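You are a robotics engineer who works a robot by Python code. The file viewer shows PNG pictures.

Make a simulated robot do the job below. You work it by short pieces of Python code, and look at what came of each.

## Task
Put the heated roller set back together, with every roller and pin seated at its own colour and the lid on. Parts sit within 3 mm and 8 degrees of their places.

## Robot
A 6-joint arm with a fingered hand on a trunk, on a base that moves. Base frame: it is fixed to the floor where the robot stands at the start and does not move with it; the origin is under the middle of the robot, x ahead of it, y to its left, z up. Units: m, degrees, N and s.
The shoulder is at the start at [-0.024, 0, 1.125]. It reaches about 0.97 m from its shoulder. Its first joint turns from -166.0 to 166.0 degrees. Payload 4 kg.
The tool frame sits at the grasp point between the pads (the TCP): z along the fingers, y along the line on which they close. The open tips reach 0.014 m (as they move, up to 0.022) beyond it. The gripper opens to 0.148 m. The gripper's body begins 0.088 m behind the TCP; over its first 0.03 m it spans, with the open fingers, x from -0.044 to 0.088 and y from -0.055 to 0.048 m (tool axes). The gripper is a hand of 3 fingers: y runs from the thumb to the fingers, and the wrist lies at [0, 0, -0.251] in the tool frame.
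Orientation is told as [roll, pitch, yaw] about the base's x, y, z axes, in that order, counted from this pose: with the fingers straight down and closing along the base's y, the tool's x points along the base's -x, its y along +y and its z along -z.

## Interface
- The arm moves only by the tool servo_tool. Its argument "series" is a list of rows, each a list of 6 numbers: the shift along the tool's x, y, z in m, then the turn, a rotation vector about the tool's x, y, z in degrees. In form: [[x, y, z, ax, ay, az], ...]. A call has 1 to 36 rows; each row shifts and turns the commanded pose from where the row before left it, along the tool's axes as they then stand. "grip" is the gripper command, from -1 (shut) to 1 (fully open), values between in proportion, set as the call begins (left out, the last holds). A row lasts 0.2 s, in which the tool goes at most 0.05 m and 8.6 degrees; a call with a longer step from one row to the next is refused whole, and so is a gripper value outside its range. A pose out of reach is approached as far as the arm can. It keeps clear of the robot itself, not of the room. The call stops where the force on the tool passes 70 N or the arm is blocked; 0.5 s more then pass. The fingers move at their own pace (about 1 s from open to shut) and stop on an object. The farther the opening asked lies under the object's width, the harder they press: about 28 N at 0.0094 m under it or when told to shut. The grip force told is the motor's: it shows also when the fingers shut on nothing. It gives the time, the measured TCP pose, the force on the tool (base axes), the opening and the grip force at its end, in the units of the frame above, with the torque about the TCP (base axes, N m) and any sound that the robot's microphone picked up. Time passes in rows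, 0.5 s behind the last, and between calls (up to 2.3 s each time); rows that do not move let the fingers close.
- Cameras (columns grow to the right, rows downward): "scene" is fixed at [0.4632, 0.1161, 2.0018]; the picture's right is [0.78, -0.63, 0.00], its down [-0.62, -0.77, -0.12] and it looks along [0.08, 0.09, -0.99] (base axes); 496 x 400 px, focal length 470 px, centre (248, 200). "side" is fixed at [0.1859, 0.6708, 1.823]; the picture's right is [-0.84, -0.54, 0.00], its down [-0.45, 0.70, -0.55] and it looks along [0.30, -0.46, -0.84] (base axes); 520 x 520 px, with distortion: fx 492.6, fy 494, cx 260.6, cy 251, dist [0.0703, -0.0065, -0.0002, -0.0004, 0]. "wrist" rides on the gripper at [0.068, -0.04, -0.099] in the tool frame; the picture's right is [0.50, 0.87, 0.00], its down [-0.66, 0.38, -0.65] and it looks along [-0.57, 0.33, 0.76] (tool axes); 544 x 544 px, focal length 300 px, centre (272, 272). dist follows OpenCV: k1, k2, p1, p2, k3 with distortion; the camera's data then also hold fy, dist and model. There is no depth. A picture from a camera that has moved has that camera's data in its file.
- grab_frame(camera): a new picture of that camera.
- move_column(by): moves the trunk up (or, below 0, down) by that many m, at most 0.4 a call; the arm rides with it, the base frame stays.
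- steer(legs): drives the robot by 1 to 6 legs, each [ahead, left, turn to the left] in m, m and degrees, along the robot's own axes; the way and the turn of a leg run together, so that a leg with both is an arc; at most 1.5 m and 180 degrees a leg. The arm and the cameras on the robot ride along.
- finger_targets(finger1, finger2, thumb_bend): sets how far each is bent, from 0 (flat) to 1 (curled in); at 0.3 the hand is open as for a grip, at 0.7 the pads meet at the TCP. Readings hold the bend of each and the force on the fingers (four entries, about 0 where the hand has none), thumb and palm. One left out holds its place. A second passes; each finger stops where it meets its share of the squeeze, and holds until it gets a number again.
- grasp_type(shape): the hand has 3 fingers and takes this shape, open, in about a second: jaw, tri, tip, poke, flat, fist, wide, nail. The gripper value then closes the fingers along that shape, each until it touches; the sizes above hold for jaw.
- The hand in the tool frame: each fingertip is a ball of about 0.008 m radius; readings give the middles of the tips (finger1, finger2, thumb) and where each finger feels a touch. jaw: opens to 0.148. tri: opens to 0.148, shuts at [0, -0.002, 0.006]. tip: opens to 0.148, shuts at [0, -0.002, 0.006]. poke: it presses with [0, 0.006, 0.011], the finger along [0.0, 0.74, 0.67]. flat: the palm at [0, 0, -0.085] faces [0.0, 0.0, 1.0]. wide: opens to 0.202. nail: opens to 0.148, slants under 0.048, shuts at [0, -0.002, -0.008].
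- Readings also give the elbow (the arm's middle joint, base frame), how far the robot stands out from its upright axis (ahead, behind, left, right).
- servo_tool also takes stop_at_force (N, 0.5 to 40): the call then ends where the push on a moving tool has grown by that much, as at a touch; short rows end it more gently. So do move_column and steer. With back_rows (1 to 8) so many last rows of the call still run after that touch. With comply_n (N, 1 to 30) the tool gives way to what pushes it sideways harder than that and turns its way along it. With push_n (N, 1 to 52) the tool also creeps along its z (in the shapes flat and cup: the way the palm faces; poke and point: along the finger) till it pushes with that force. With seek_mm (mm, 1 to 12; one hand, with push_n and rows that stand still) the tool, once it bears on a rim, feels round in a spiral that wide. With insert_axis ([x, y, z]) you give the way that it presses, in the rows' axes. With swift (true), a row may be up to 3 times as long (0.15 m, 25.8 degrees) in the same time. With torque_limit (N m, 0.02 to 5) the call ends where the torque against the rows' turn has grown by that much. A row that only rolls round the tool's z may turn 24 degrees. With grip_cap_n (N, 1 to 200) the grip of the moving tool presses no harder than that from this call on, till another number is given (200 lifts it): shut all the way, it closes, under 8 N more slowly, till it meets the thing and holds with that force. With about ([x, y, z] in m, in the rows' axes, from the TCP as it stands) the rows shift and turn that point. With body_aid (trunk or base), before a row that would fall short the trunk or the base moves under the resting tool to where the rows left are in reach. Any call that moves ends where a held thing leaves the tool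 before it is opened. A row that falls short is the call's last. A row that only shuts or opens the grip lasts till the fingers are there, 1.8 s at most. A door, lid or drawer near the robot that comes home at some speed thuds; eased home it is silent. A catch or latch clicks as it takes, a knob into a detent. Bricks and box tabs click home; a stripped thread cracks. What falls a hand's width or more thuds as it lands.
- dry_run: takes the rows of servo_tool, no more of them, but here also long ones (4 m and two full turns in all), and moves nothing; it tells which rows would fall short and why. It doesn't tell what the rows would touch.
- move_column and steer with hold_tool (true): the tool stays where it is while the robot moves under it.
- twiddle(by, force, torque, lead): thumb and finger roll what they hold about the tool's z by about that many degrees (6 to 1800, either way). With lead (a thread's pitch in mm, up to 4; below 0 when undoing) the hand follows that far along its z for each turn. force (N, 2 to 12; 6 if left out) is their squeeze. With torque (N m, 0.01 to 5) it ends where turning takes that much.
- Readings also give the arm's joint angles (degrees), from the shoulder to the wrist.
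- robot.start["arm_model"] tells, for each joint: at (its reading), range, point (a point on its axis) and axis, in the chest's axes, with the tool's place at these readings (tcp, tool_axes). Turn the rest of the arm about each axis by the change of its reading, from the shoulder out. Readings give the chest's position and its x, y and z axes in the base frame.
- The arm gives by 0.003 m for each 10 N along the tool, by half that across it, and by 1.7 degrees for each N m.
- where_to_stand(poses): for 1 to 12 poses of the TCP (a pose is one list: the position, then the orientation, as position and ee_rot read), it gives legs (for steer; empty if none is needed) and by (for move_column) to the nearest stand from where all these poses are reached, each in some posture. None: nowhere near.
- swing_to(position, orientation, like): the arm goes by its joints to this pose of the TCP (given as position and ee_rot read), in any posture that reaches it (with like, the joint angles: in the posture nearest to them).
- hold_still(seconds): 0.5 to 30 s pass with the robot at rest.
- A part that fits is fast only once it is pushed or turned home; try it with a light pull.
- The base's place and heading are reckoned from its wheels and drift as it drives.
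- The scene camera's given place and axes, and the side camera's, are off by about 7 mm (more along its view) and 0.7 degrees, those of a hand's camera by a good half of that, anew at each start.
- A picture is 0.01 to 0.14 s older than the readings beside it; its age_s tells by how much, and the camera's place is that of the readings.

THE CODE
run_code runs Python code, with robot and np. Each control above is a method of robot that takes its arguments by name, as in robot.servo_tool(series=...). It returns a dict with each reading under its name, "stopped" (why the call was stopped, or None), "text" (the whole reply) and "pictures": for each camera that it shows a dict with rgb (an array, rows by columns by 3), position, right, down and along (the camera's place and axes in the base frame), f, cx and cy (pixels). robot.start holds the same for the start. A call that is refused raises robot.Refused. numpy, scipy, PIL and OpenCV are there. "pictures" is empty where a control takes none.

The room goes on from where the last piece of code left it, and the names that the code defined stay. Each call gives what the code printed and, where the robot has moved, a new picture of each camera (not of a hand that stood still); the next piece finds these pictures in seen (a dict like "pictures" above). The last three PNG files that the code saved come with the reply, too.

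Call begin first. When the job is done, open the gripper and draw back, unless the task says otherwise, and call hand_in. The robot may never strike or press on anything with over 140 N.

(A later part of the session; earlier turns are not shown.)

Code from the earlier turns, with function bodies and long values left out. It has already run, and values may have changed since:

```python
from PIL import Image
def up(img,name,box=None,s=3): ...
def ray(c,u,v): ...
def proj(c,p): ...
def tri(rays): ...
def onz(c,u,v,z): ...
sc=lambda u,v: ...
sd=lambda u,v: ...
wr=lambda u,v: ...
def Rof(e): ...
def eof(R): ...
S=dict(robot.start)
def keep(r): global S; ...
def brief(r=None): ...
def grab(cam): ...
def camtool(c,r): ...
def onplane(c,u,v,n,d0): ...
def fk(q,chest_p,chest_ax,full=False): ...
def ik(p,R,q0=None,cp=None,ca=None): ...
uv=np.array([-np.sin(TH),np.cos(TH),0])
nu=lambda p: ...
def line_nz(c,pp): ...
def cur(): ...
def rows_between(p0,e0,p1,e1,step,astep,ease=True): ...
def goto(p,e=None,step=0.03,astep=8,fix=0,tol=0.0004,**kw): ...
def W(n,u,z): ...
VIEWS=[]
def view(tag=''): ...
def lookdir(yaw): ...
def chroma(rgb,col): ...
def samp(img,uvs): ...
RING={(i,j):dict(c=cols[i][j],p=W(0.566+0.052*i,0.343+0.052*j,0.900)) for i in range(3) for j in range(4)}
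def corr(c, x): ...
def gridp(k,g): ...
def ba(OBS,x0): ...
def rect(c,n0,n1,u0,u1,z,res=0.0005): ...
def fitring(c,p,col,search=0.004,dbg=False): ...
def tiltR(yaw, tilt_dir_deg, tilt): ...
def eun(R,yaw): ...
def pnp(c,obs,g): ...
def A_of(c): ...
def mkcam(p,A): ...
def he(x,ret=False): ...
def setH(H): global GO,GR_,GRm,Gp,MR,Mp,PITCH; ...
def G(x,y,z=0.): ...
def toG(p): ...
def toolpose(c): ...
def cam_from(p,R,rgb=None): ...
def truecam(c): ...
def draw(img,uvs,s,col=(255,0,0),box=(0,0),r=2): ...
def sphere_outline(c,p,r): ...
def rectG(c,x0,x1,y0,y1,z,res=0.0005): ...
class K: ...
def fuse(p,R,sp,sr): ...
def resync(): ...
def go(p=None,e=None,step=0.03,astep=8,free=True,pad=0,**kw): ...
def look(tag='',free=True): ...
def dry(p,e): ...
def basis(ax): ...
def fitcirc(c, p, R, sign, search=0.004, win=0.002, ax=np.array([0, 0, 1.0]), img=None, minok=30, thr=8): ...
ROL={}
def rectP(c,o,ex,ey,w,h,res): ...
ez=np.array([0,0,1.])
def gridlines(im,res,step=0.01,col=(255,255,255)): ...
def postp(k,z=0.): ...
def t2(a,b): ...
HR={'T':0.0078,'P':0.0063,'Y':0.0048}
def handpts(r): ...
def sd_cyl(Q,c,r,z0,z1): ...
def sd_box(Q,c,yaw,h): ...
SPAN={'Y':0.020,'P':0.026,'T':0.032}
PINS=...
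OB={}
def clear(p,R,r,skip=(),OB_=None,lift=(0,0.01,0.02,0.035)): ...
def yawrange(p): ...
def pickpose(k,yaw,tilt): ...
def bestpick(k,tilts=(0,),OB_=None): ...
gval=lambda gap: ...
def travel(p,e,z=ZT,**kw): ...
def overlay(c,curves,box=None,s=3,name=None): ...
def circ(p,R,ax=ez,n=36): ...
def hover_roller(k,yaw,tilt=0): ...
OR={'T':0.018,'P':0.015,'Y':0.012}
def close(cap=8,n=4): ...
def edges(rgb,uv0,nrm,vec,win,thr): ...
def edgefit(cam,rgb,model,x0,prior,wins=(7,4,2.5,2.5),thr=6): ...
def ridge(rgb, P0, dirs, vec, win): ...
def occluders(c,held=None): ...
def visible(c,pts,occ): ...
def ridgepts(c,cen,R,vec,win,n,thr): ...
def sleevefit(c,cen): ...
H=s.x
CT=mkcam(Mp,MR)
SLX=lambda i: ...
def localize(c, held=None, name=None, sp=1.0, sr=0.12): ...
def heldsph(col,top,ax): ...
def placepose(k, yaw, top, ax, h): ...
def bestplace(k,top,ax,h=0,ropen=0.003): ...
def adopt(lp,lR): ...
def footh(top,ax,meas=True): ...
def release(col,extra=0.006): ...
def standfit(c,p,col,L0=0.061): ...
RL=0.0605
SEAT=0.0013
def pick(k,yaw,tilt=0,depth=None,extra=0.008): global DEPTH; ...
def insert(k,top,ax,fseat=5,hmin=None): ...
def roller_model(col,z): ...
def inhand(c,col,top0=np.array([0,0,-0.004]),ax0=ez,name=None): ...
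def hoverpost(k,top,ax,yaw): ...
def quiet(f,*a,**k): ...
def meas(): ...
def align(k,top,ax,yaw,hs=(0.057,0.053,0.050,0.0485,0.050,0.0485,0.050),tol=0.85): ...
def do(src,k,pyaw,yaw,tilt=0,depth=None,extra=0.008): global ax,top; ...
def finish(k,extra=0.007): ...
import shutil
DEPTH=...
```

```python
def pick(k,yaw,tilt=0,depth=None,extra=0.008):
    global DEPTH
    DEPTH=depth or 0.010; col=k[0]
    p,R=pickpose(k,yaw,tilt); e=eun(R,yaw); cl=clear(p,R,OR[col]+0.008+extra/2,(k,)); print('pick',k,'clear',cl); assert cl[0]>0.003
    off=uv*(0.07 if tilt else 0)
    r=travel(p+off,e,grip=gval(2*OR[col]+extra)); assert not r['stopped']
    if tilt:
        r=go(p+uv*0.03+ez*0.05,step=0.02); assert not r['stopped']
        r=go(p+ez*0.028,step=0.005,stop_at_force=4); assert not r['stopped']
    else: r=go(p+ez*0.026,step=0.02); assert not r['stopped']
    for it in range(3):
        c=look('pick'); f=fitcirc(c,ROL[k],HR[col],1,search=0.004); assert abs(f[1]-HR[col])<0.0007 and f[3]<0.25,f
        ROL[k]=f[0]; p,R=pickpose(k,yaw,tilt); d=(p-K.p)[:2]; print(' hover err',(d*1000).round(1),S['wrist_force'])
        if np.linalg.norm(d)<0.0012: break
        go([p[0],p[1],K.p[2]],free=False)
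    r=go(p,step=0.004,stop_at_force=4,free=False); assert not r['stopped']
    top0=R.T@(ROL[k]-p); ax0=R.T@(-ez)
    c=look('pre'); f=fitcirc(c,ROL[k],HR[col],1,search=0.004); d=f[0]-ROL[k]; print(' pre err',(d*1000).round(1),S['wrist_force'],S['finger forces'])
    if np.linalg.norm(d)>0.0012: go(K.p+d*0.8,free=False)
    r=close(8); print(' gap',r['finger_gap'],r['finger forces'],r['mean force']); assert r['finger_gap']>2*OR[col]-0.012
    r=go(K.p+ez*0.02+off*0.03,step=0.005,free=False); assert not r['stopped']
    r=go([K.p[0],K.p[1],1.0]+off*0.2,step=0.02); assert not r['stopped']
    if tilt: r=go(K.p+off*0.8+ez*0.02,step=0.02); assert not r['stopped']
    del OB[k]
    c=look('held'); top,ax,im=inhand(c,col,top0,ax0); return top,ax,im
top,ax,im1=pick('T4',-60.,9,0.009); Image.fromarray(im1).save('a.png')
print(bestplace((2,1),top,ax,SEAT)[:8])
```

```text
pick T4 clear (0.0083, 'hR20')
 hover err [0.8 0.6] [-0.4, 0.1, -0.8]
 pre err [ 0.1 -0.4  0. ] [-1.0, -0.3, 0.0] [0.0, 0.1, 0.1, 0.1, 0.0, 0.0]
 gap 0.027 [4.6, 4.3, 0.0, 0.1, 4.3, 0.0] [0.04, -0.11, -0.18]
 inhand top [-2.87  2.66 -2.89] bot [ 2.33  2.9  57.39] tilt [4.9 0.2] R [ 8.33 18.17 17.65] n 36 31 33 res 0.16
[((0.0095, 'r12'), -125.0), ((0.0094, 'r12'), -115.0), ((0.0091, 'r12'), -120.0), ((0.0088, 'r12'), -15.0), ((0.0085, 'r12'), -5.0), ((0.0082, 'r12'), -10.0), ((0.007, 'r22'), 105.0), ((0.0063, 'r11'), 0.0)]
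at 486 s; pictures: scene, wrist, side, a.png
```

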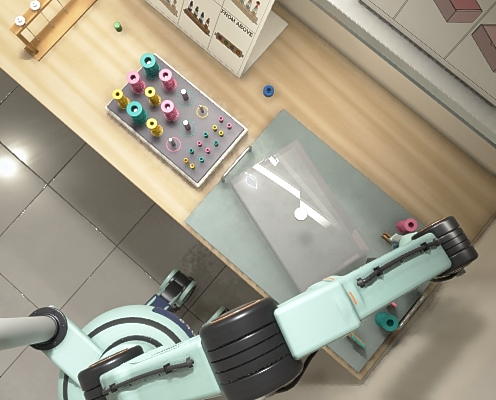

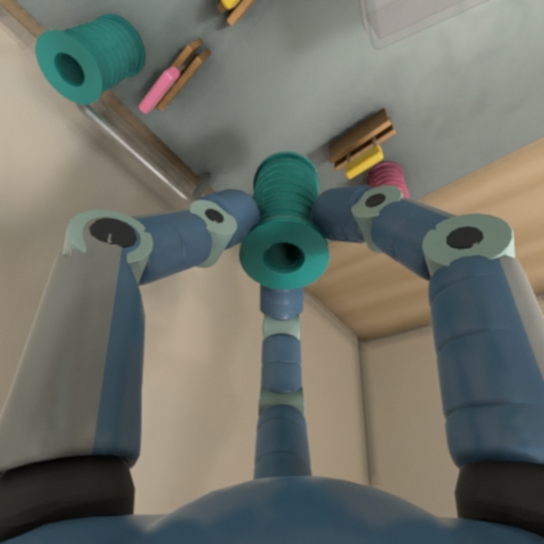

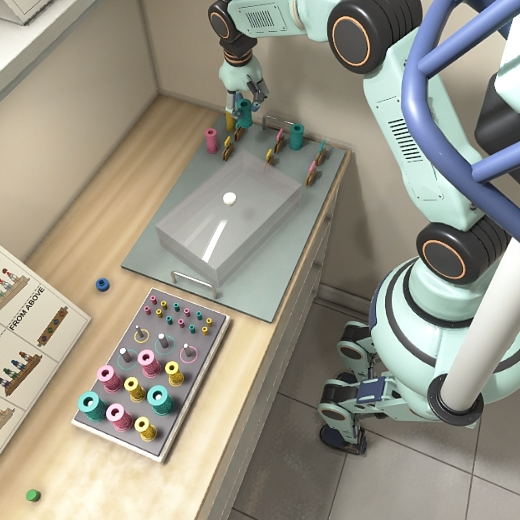

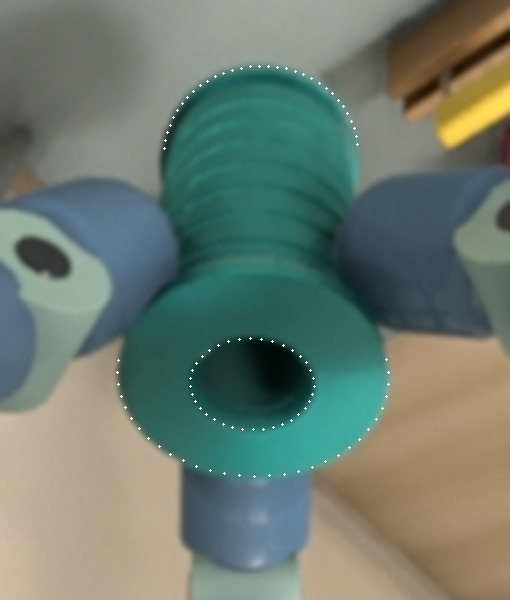

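```python
RB0={'T':8.0,'P':6.42,'Y':4.95};RT0={'T':17.8,'P':14.95,'Y':12.0}
def inhand(c,col,top0=np.array([0,0,-0.004]),ax0=ez,name=None):
    z=top0[2]
    for it in range(2):
        m=roller_model(col,z); x0=np.r_[top0[:2]*1000,OR[col]*1000-0.4,ax0[:2]/ax0[2]*1000,HR[col]*1000,OR[col]*1000]
        pr=lambda x:np.tile([(x[2]-x0[2])*0.6],10)
        x,ok,res=edgefit(CT,c['rgb'],m,x0,pr)
        ax=np.array([x[3],x[4],1000.]);ax/=np.linalg.norm(ax); top=np.array([x[0]/1000,x[1]/1000,z])
        if it==0:
            scl=1+0.6*(0.55*x[5]/RB0[col]+0.45*x[6]/RT0[col]-1); top0=Mp+(top-Mp)/scl; z=top0[2]; ax0=ax
    print(' inhand top',(top*1000).round(2),'bot',((top+ax*RL)*1000).round(2),'tilt',np.degrees(ax[:2]).round(1),'R',x[[5,6,2]].round(2),'n',ok[:36].sum(),ok[36:67].sum(),ok[67:].sum(),'res',np.median(np.abs(res)).round(2))
    cc=dict(CT,rgb=c['rgb']); A=m(x)[0]
    im=overlay(cc,[(A[ok],(255,255,255)),(A[~ok],(255,0,0))] if (~ok).any() else [(A,(255,255,255))],(200,130,370,330),3,name)
    return top,ax,im
top,ax,im1=inhand(VIEWS[-1],'T',top,ax)
def place(k,yaw):
    global top,ax
    top,ax,im2=hoverpost(k,top,ax,yaw); print(top*1000,np.degrees(ax[:2]))
    cl=clear(*placepose(k,yaw,top,ax,SEAT),OR[RING[k]['c']]+0.0115,('post%d%d'%k,)); print('place clear',cl); assert cl[0]>0.003
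    Image.fromarray(im2).save('a.png')
    insert(k,top,ax,fseat=3.5); im3=finish(k); Image.fromarray(np.hstack([im1,im2,im3])).save('a.png')
place((2,1),-120.)
```

```text
inhand top [-1.62  1.88 -4.72] bot [ 2.88  2.46 55.61] tilt [4.3 0.5] R [ 8.12 17.76 17.48] n 36 31 33 res 0.14
 inhand top [-0.82  1.58 -5.75] bot [ 1.92  2.02 54.68] tilt [2.6 0.4] R [ 8.08 17.8  17.39] n 36 31 32 res 0.15
 foot [-2.14 -0.48 66.66] tilt 1.81 n 117
 foot [ 1.38  0.01 57.91] tilt 0.5 n 125
 foot [ 0.15  0.25 52.41] tilt 0.52 n 121
[-0.79514612  1.3532116  -6.17142853] [2.94849642 0.76858151]
place clear (0.0091, 'r12')
 in [-0.3, 1.2, 0.1] [ 51.2 -26.4  38.5]
 down [0.1, 0.1, -0.6] [ 53.5 -25.2   4.9]
 touch [1.57, 0.44, 2.27] [ 52.2 -26.3   1.3]
 press [0.54, 0.44, 4.47] [ 52.3 -26.3   1. ]
 released [-0.4, -0.1, 0.2] [0.0, 0.0, 0.0, 0.0, 0.0, 0.0]
loc d [ 1.43 -0.77  0.77] rot [-0.   -0.   -0.02] n 133 res 0.16
 seated top [-0.44 -0.18 61.8 ] (np.float64(0.008031231486325511), 72, 0.09536094629700953)
at 509 s; pictures: scene, wrist, side, a.png
```

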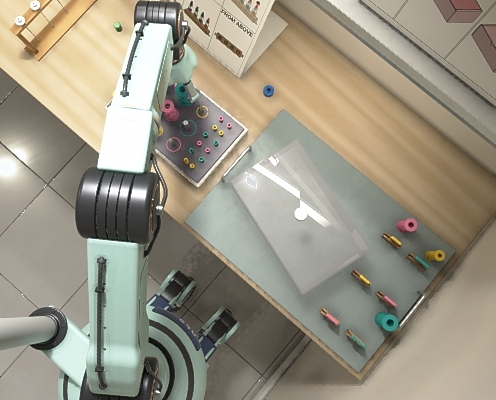

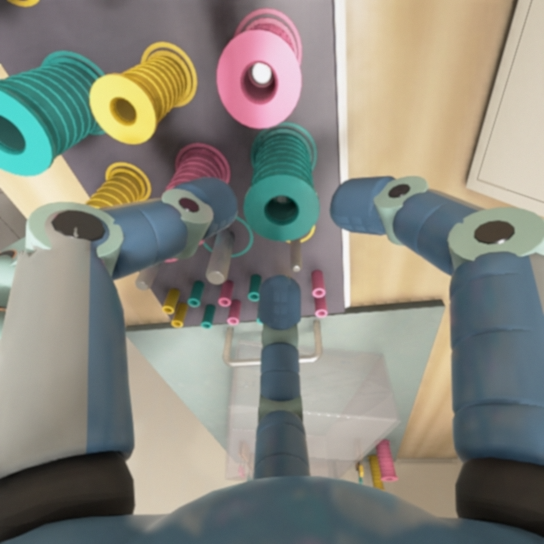

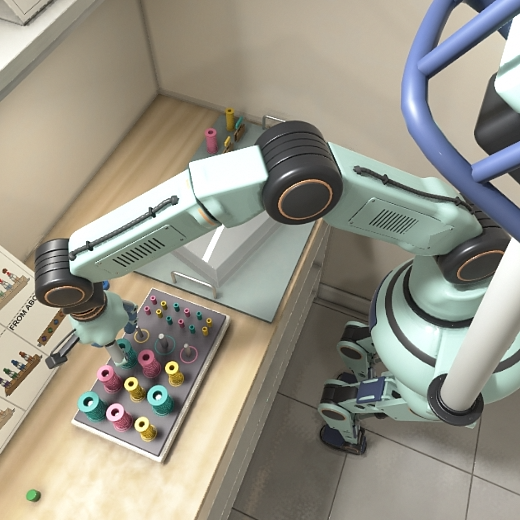

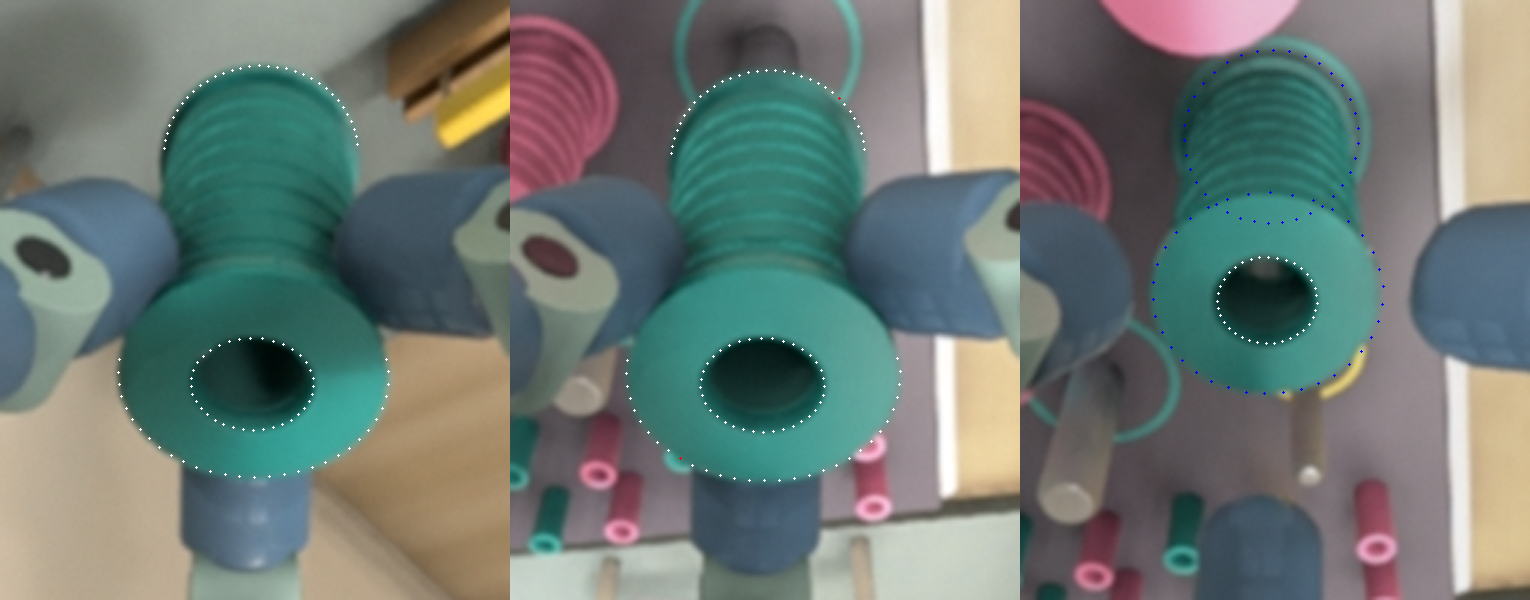

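```python
top,ax,im1=pick('T2',-40.,10,0.008,0.007); Image.fromarray(im1).save('a.png')
print(bestplace((1,0),top,ax,SEAT)[:8])
```

```text
pick T2 clear (0.0052, 'hR6')
big innovation [-2.1 -2.5 -1.4]
 hover err [0.2 1.1] [-0.2, 0.0, -0.7]
 pre err [-0.3  0.3  0. ] [-0.1, 0.1, -1.2] [0.0, 0.1, 0.0, 0.0, 0.0, 0.1]
 gap 0.0299 [3.8, 3.7, 0.0, 0.0, 3.3, 0.0] [-0.14, 0.06, 0.16]
 inhand top [-0.27  1.55 -3.68] bot [ 0.19  2.04 56.82] tilt [0.4 0.5] R [ 8.09 17.95 17.58] n 36 31 33 res 0.13
[((0.0128, 'r21'), 5.0), ((0.0121, 'r01'), 0.0), ((0.0115, 'r01'), -5.0), ((0.0108, 'r11'), -10.0), ((0.0106, 'r21'), -115.0), ((0.0105, 'r21'), 10.0), ((0.0103, 'r01'), -120.0), ((0.0101, 'r01'), -125.0)]
at 528 s; pictures: scene, wrist, side, a.png
```

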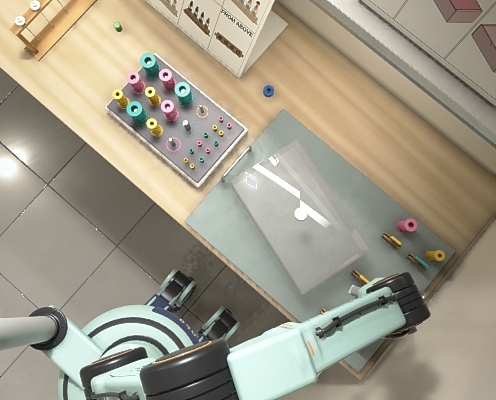

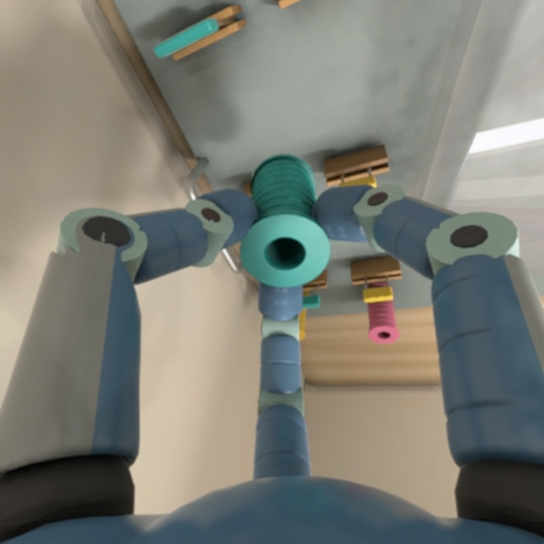

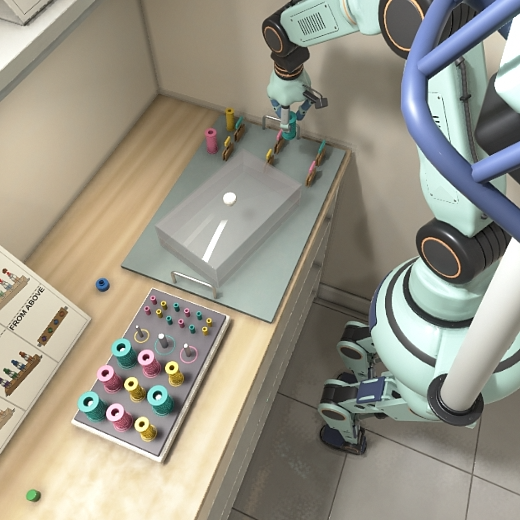

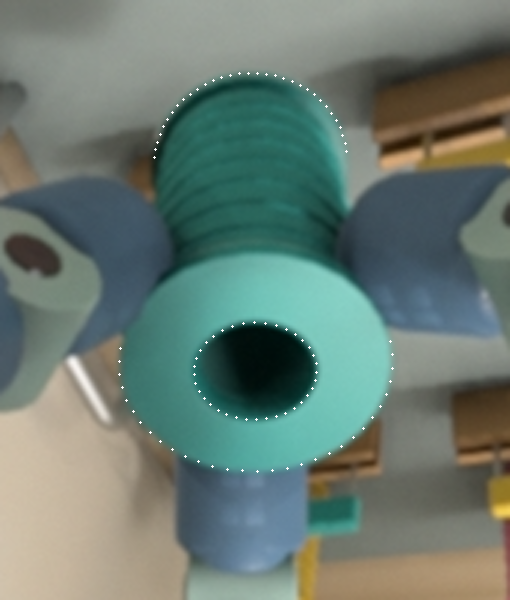

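```python
place((1,0),0.)
```

```text
inhand top [-0.86  1.35 -3.97] bot [-0.06  1.77 56.53] tilt [0.8 0.4] R [ 8.   17.83 17.56] n 36 25 31 res 0.21
 foot [ 0.9  -0.12 65.93] tilt 0.13 n 191
 foot [-0.82 -0.77 56.87] tilt 0.09 n 178
 foot [ 0.27  0.25 52.77] tilt 0.11 n 173
[-1.0578948   1.45630951 -3.69740099] [0.6712566  0.42350227]
place clear (0.0109, 'r01')
 in [-0.7, -0.4, 0.0] [  1.1 -78.5  36.1]
 down [0.3, 0.5, -0.5] [  0.5 -79.3   5.9]
 touch [-0.5, 0.13, 0.62] [  1.2 -80.    1.3]
 press [-1.83, -0.46, 2.35] [  1.1 -79.4  -0.5]
 press [-1.22, -0.65, 4.11] [  1.1 -79.4  -0.7]
 released [-1.8, -0.2, 0.0] [0.0, 0.0, 0.1, 0.0, 0.1, 0.1]
loc d [ 0.21  0.13 -0.18] rot [-0.01  0.02  0.01] n 133 res 0.06
 seated top [ 0.49  0.07 61.8 ] (np.float64(0.008006434060959878), 58, 0.039243535485991465)
at 553 s; pictures: scene, wrist, side, a.png
```

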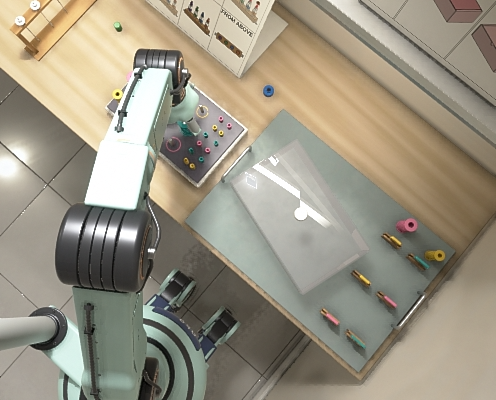

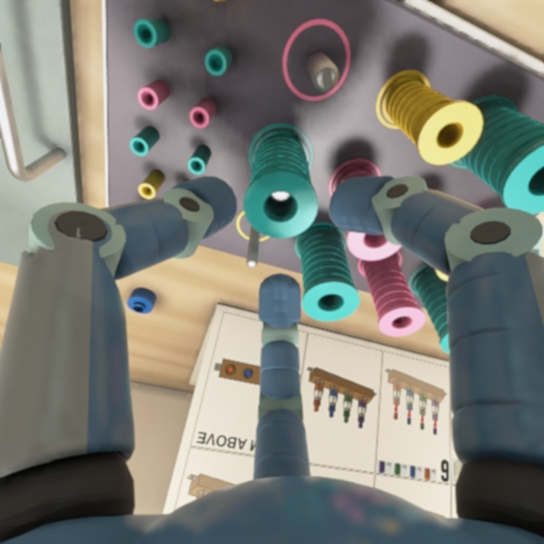

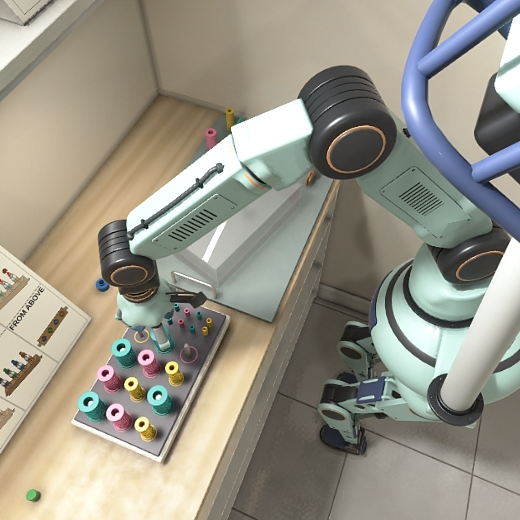

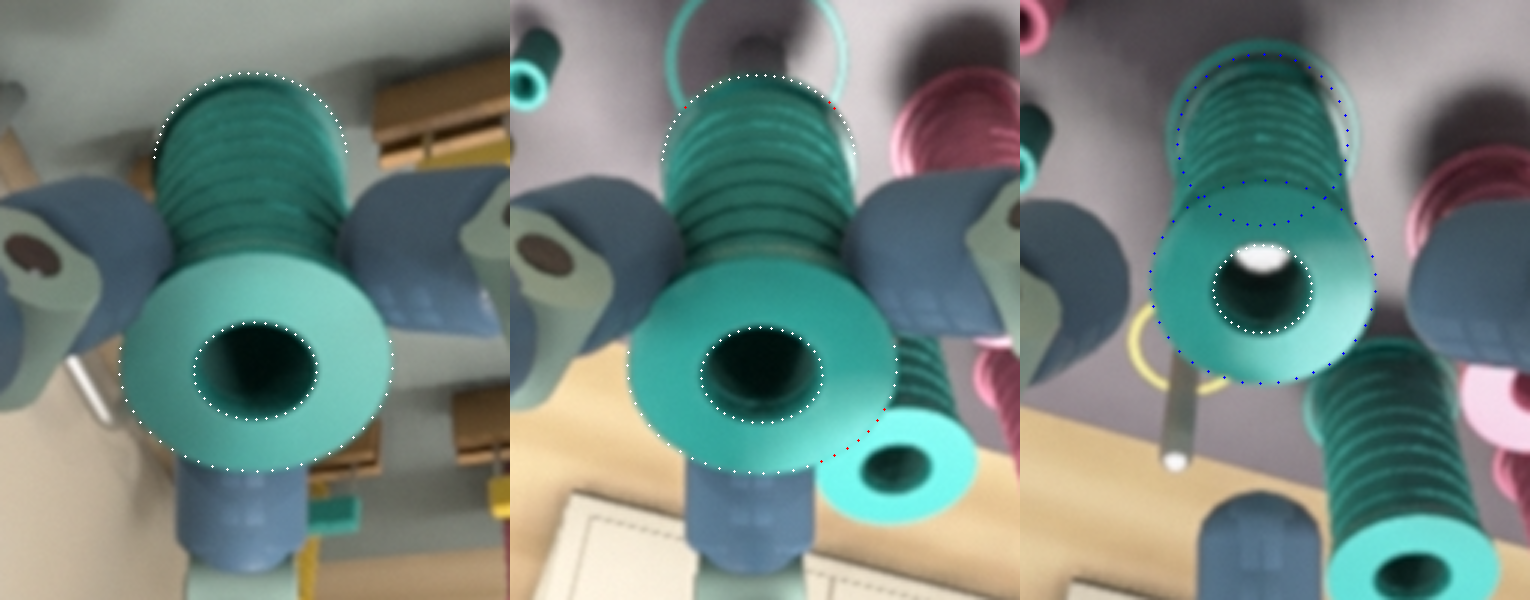

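```python
DEPTH=0.01; p,R=pickpose('Y4',-35.,8)
for dz in [0,0.12]: print(ik(p+ez*dz,R,[35,60,0,40,0,70,-90]))
print(bestpick('Y4',(8,))[:3])
top,ax,im1=pick('Y4',-35.,8,0.010); Image.fromarray(im1).save('a.png')
print(bestplace((2,0),top,ax,SEAT)[:8])
```

```text
(array([ 27.68151837,  54.52952715,   0.        ,  52.17520959,  -4.04331153,  62.96623627, -70.09598271]), np.float64(2.1157931388937053e-15))
(array([ 28.32523824,  49.1941036 ,   0.        ,  42.72422799,  -3.56733538,  77.67885535, -71.80769445]), np.float64(1.7114297885990607e-12))
[((0.0124, 'pT2'), -155.0, 8), ((0.0124, 'pT2'), -35.0, 8), ((0.0102, 'pT2'), -160.0, 8)]
pick Y4 clear (0.0124, 'pT2')
big innovation [ 5.1  0.3 -0.6]
 hover err [0.7 0. ] [0.3, 0.1, 0.0]
 pre err [-0.4  0.1  0. ] [0.0, -0.3, -0.1] [0.0, 0.0, 0.0, 0.0, 0.0, 0.1]
 gap 0.0167 [6.8, 7.2, 0.1, 0.1, 6.1, 0.1] [-0.11, -0.24, 0.16]
 inhand top [-1.55  2.23 -3.26] bot [ 3.04  1.49 57.06] tilt [ 4.3 -0.7] R [ 4.91 12.02 11.72] n 36 31 33 res 0.12
[((0.0095, 'r21'), -10.0), ((0.0094, 'r10'), -120.0), ((0.008, 'r21'), -125.0), ((0.0077, 'r10'), -5.0), ((0.0065, 'r21'), -15.0), ((0.0064, 'r10'), -115.0), ((0.0053, 'r21'), 105.0), ((0.005, 'r21'), -130.0)]
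at 573 s; pictures: scene, wrist, side, a.png
```

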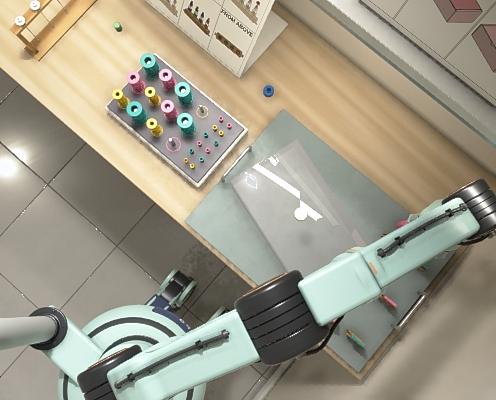

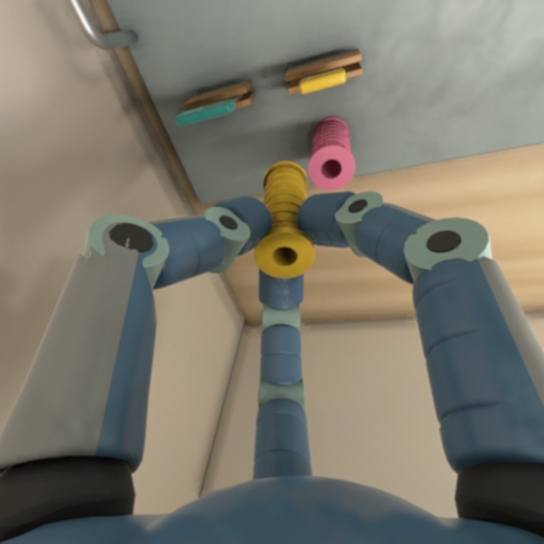

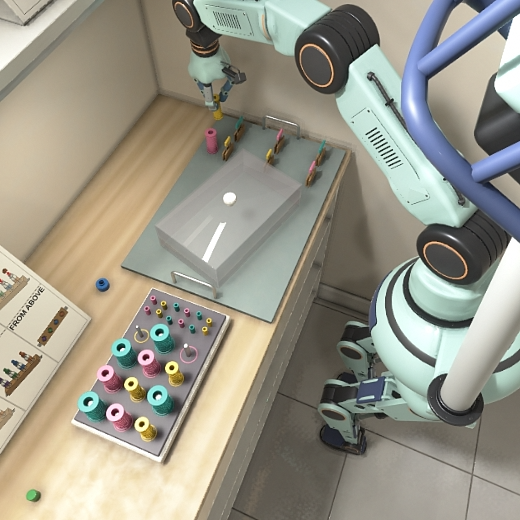

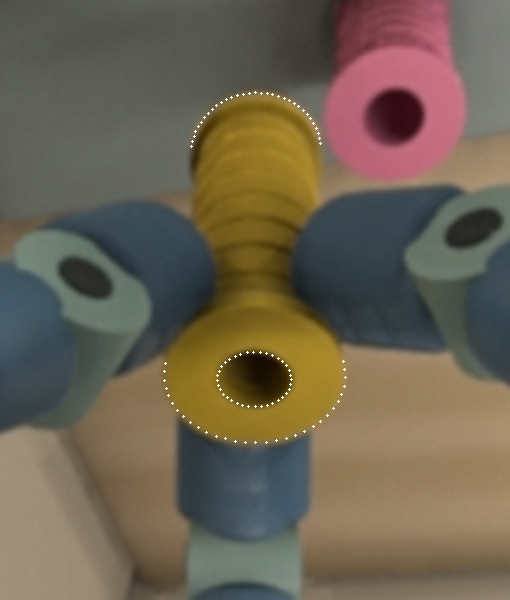

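```python
place((2,0),-8.)
shutil.copy('a.png','b.png')
print(bestpick('P4')[:4])
do('P4',(0,0),-10.,30.)
```

```text
big innovation [-1.3  2.  -3.4]
 inhand top [-1.62  1.98 -3.15] bot [ 0.91  1.72 57.29] tilt [ 2.4 -0.2] R [ 4.91 12.11 12.26] n 36 31 31 res 0.11
 foot [ 2.51 -0.96 65.15] tilt 1.93 n 117
 foot [-0.5  -1.48 57.7 ] tilt 1.0 n 123
 foot [-0.09  0.43 53.44] tilt 0.78 n 114
[-1.94072715  1.97910774 -3.052437  ] [3.1732917  0.01388484]
place clear (0.0097, 'r10')
 in [-0.3, -0.4, 0.2] [ 51.5 -79.   38.4]
 down [-0.5, 1.3, 0.3] [ 52.5 -80.4   4.9]
 touch [0.42, 1.93, 1.08] [ 53.4 -80.    0.2]
 press [-0.21, 1.67, 0.13] [ 53.6 -79.5  -0. ]
 press [-0.54, 1.3, 1.29] [ 53.9 -79.7  -0.2]
 press [0.36, 1.07, 4.21] [ 53.7 -78.1  -2.1]
 released [-0.4, -0.4, 0.1] [0.0, 0.0, 0.0, 0.1, 0.1, 0.0]
loc d [-0.01 -0.28  0.21] rot [-0.01 -0.    0.01] n 79 res 0.09
 seated top [ 0.53  0.15 61.8 ] (np.float64(0.004787850517402232), 72, 0.0496205529616871)
[((0.0222, 'pY2'), -260.0, 0), ((0.0222, 'pY2'), -140.0, 0), ((0.0222, 'pY2'), -20.0, 0), ((0.0204, 'pY2'), -145.0, 0)]
pick P4 clear (0.0166, 'pY2')
 hover err [ 0.2 -0.1] [-0.2, -0.1, -0.9]
 pre err [-1.9 -0.2  0. ] [0.1, 0.0, -0.8] [0.0, 0.0, 0.0, 0.1, 0.0, 0.1]
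 gap 0.0244 [6.1, 6.3, 0.0, 0.0, 6.2, 0.0] [0.11, -0.09, 0.16]
 inhand top [-0.26  0.17 -3.66] bot [-0.14  0.62 56.84] tilt [0.1 0.4] R [ 6.42 14.89 14.62] n 36 31 33 res 0.16
 inhand top [-0.65  0.36 -3.82] bot [-0.11 -0.34 56.68] tilt [ 0.5 -0.7] R [ 6.33 15.23 14.85] n 36 30 32 res 0.2
 foot [ 0.27  0.34 66.9 ] tilt 0.93 n 207
 foot [ 1.46  0.24 56.92] tilt 1.03 n 198
 foot [-1.47 -0.72 52.77] tilt 0.66 n 193
 foot [-0.25 -0.59 50.09] tilt 0.83 n 193
place clear (0.0113, 'r11')
 in [0.4, -1.3, -0.8] [-52.9 -78.6  38.6]
 down [-0.7, -0.9, -0.6] [-51.8 -78.3   5.7]
 touch [0.19, -0.29, 4.68] [-52.1 -78.7   0.4]
 released [-0.3, 0.0, -0.5] [0.1, 0.0, 0.0, 0.0, 0.0, 0.0]
loc d [-0.02  0.03  0.01] rot [ 0.   -0.   -0.01] n 126 res 0.15
 seated top [ 0.42  0.18 61.8 ] (np.float64(0.006336849616048273), 72, 0.0511964070572839)
at 636 s; pictures: scene, wrist, side, b.png, a.png
```

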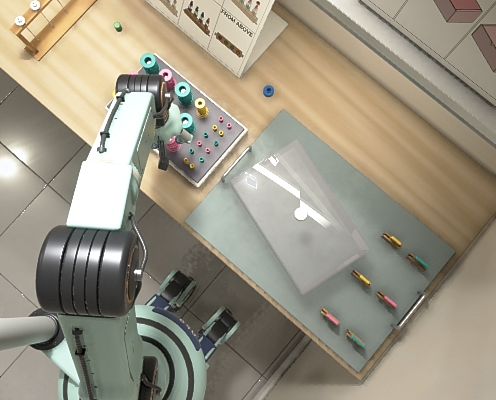

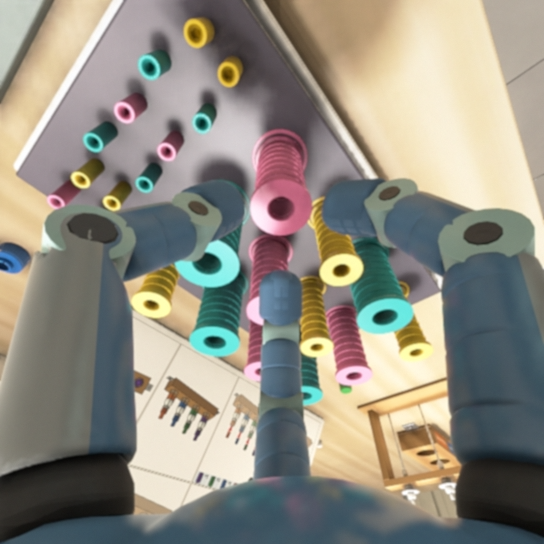

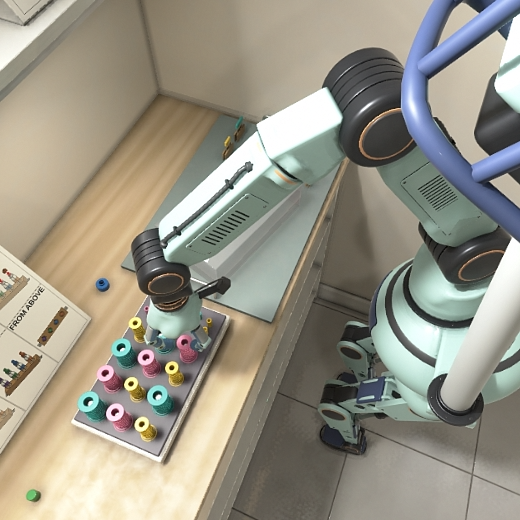

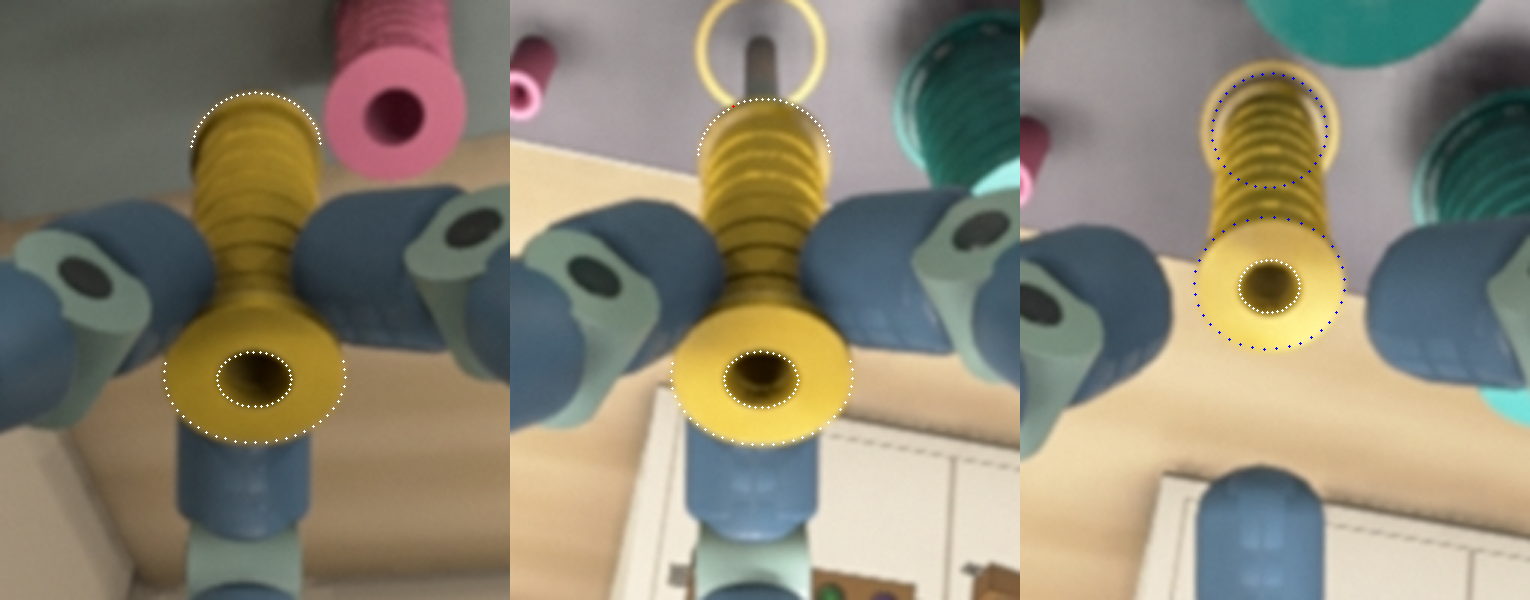

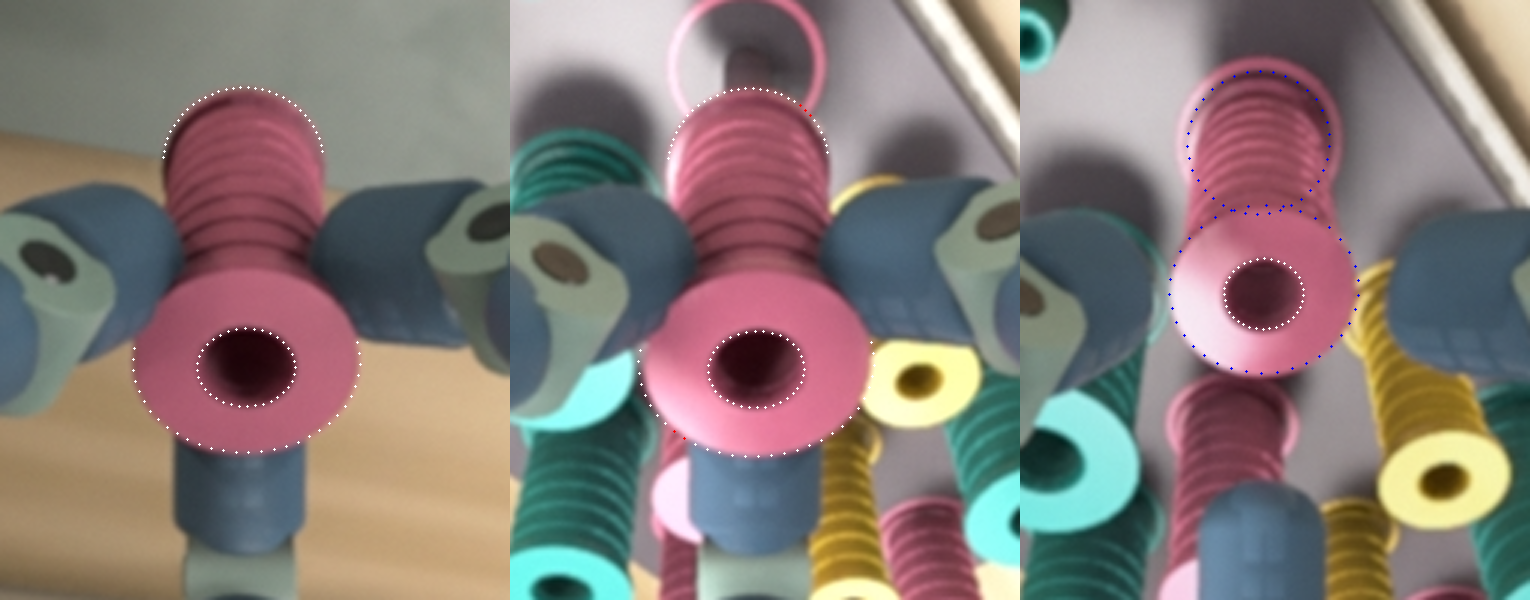

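```python
go([K.p[0],K.p[1],1.03],step=0.02)
CK=[]
for x,y,yaw in [(-0.03,-0.10,40.),(0.0,-0.12,70.),(-0.04,-0.03,-20.),(0.0,-0.06,-80.),(0.02,0.02,-110.),(0.05,-0.04,-170.)]:
    go(G(x,y,0.145),yaw); c=look('map'); lp,lR,n=localize(c); adopt(K.p+0.6*(lp-K.p),lR); cc=cam_from(lp,lR,c['rgb']); cc['tp']=lp;cc['tR']=lR; CK.append(cc)
def handocc(c):
    P_,R_=handpts(0.027); return P_[:54]@c['tR'].T+c['tp'],R_[:54]+0.003
BO=[]
for k,v in RING.items():
    for vi,c in enumerate(CK):
        p=postp(k,0.0618)
        if not visible(c,circ(p,HR[v['c']]+0.002,n=8),handocc(c)).all(): continue
        f=fitcirc(c,p,HR[v['c']],1,search=0.002,minok=50)
        if f and f[3]<0.15: BO.append((k,vi,proj(c,f[0])[0],f[1]))
BORE={}
for k,v in RING.items():
    o=[b for b in BO if b[0]==k]
    if len(o)>1:
        p,e=tri([ray(CK[b[1]],*b[2]) for b in o]); BORE[k]=p; print(k,v['c'],((toG(p)-toG(postp(k)))*1000).round(2),[b[1] for b in o],np.round(np.array(e)*1000,2),np.round([b[3]*1000 for b in o],2))
    else: print(k,'few',len(o))
Image.fromarray(np.vstack([np.hstack([c['rgb'][:400] for c in CK[:3]]),np.hstack([c['rgb'][:400] for c in CK[3:]])])).save('a.png')
```

```text
loc d [-0.47 -0.25  0.43] rot [-0.   -0.07  0.05] n 157 res 0.07
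loc d [ 0.38  0.32 -0.3 ] rot [ 0.    0.03 -0.08] n 184 res 0.09
loc d [ 0.26 -0.41  0.12] rot [-0.02  0.    0.03] n 84 res 0.11
loc d [0.31 0.36 0.2 ] rot [ 0.02 -0.04 -0.02] n 73 res 0.1
loc d [ 0.21 -0.03  0.  ] rot [-0.01 -0.06 -0.02] n 77 res 0.23
loc d [-0.09 -0.05 -0.26] rot [ 0.01 -0.02 -0.03] n 74 res 0.1
(0, 0) P [ 0.46  0.29 61.67] [2, 3, 4] [0.1  0.06 0.06] [6.28 6.31 6.1 ]
(0, 1) Y [-0.3  -0.11 61.46] [1, 2, 3, 5] [0.12 0.1  0.12 0.11] [4.27 4.59 4.67 4.43]
(0, 2) T [-0.44  0.68 61.2 ] [0, 1, 2, 4] [0.07 0.04 0.18 0.15] [7.6  7.54 8.04 7.94]
(0, 3) Y [ 0.72  0.82 60.82] [0, 1, 2, 4] [0.15 0.14 0.16 0.27] [4.04 4.07 4.63 4.71]
(1, 0) T [ 0.5   0.05 61.59] [1, 3, 5] [0.04 0.07 0.09] [7.79 7.9  7.75]
(1, 1) P [-0.08 -0.22 62.01] [2, 3] [0.07 0.07] [6.03 6.34]
(1, 2) Y [ 0.27 -0.2  61.1 ] [0, 4] [0.02 0.02] [4.08 4.66]
(1, 3) P [ 0.32  0.15 61.11] [0, 4, 5] [0.19 0.42 0.46] [5.69 6.28 6.27]
(2, 0) Y [ 0.77 -0.08 61.44] [2, 4] [0.04 0.04] [4.16 4.41]
(2, 1) T [-0.38  0.15 61.28] [0, 1, 5] [0.01 0.03 0.02] [7.6  7.71 7.95]
(2, 2) P [ 0.37 -0.31 61.49] [1, 2, 3, 4, 5] [0.2  0.15 0.11 0.25 0.29] [5.83 5.9  6.28 6.31 6.32]
(2, 3) T [ 0.33  1.18 61.36] [1, 4, 5] [0.19 0.34 0.38] [7.38 8.26 8.06]
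at 651 s; pictures: scene, wrist, side, a.png
```

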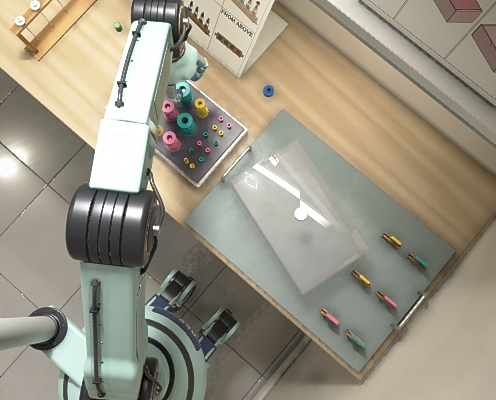

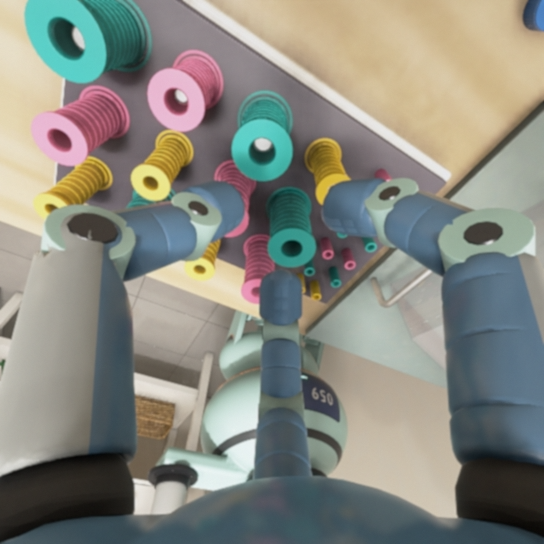

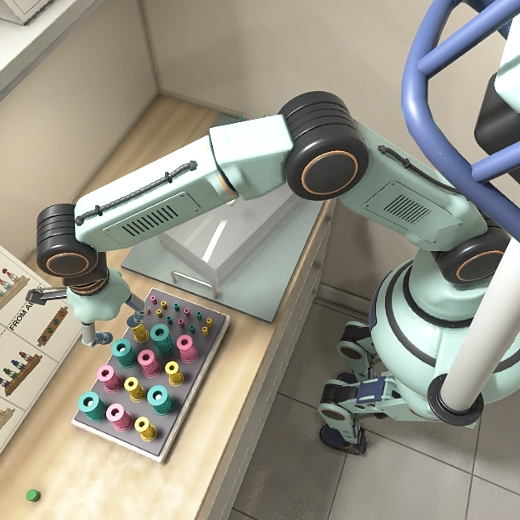

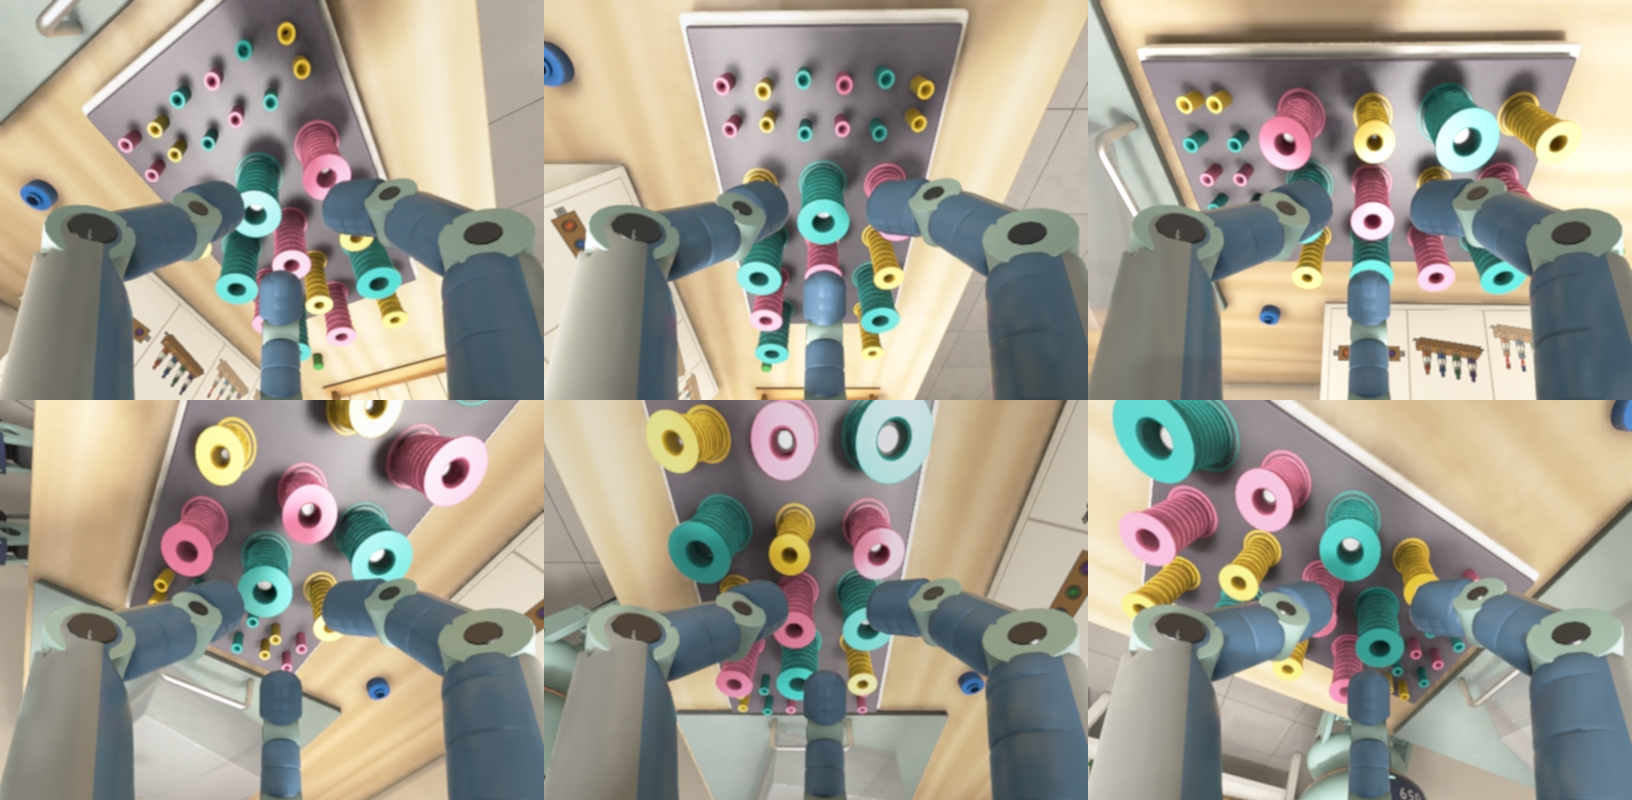

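```python
PY=np.degrees(H[3])-90; PD=0.0055; YB=-0.0033
def pinpose(k,yaw=PY):
    R=Rof([0,0,yaw]); return PINS[k]-ez*PD-R@np.array([0,YB,0.006]),R
for k_ in PINS: print(k_,clear(*pinpose(k_),0.024,(k_,'st'+k_)))
p,R=pinpose('pP1'); r=travel(p,PY,grip=gval(0.032)); r=go(p+ez*0.025,step=0.02); c=look('pin')
def boxlines(c0,Rm,h):
    L=[]
    for ax_ in range(3):
        for s1 in(-1,1):
            for s2 in (-1,1):
                for t in np.linspace(-1,1,9):
                    v=np.zeros(3);v[ax_]=t;v[(ax_+1)%3]=s1;v[(ax_+2)%3]=s2; L.append(c0+Rm@(v*h))
    return np.array(L)
def pincurves(top,Rm,col):
    # Rm: x along the bar, z down the legs
    L=SPAN[col]; b=boxlines(top+Rm[:,2]*0.006,Rm,np.array([L/2+0.003,0.003,0.006]))
    legs=np.array([top+Rm@np.array([s_*L/2,0,z]) for s_ in(-1,1) for z in np.arange(0.012,0.0551,0.003)])
    return [(b,(255,255,255)),(legs,(255,0,0))]
overlay(c,pincurves(PINS['pP1'],R,'P'),(200,130,370,300),6,'a.png');
```

```text
pP1 (0.0221, 'lid')
pT1 (0.012, 'wall')
pY1 (-0.0071, 'lid')
pP2 (0.012, 'wall')
pY2 (0.0229, 'pT2')
pT2 (0.012, 'wall')
at 659 s; pictures: scene, wrist, side, a.png
```

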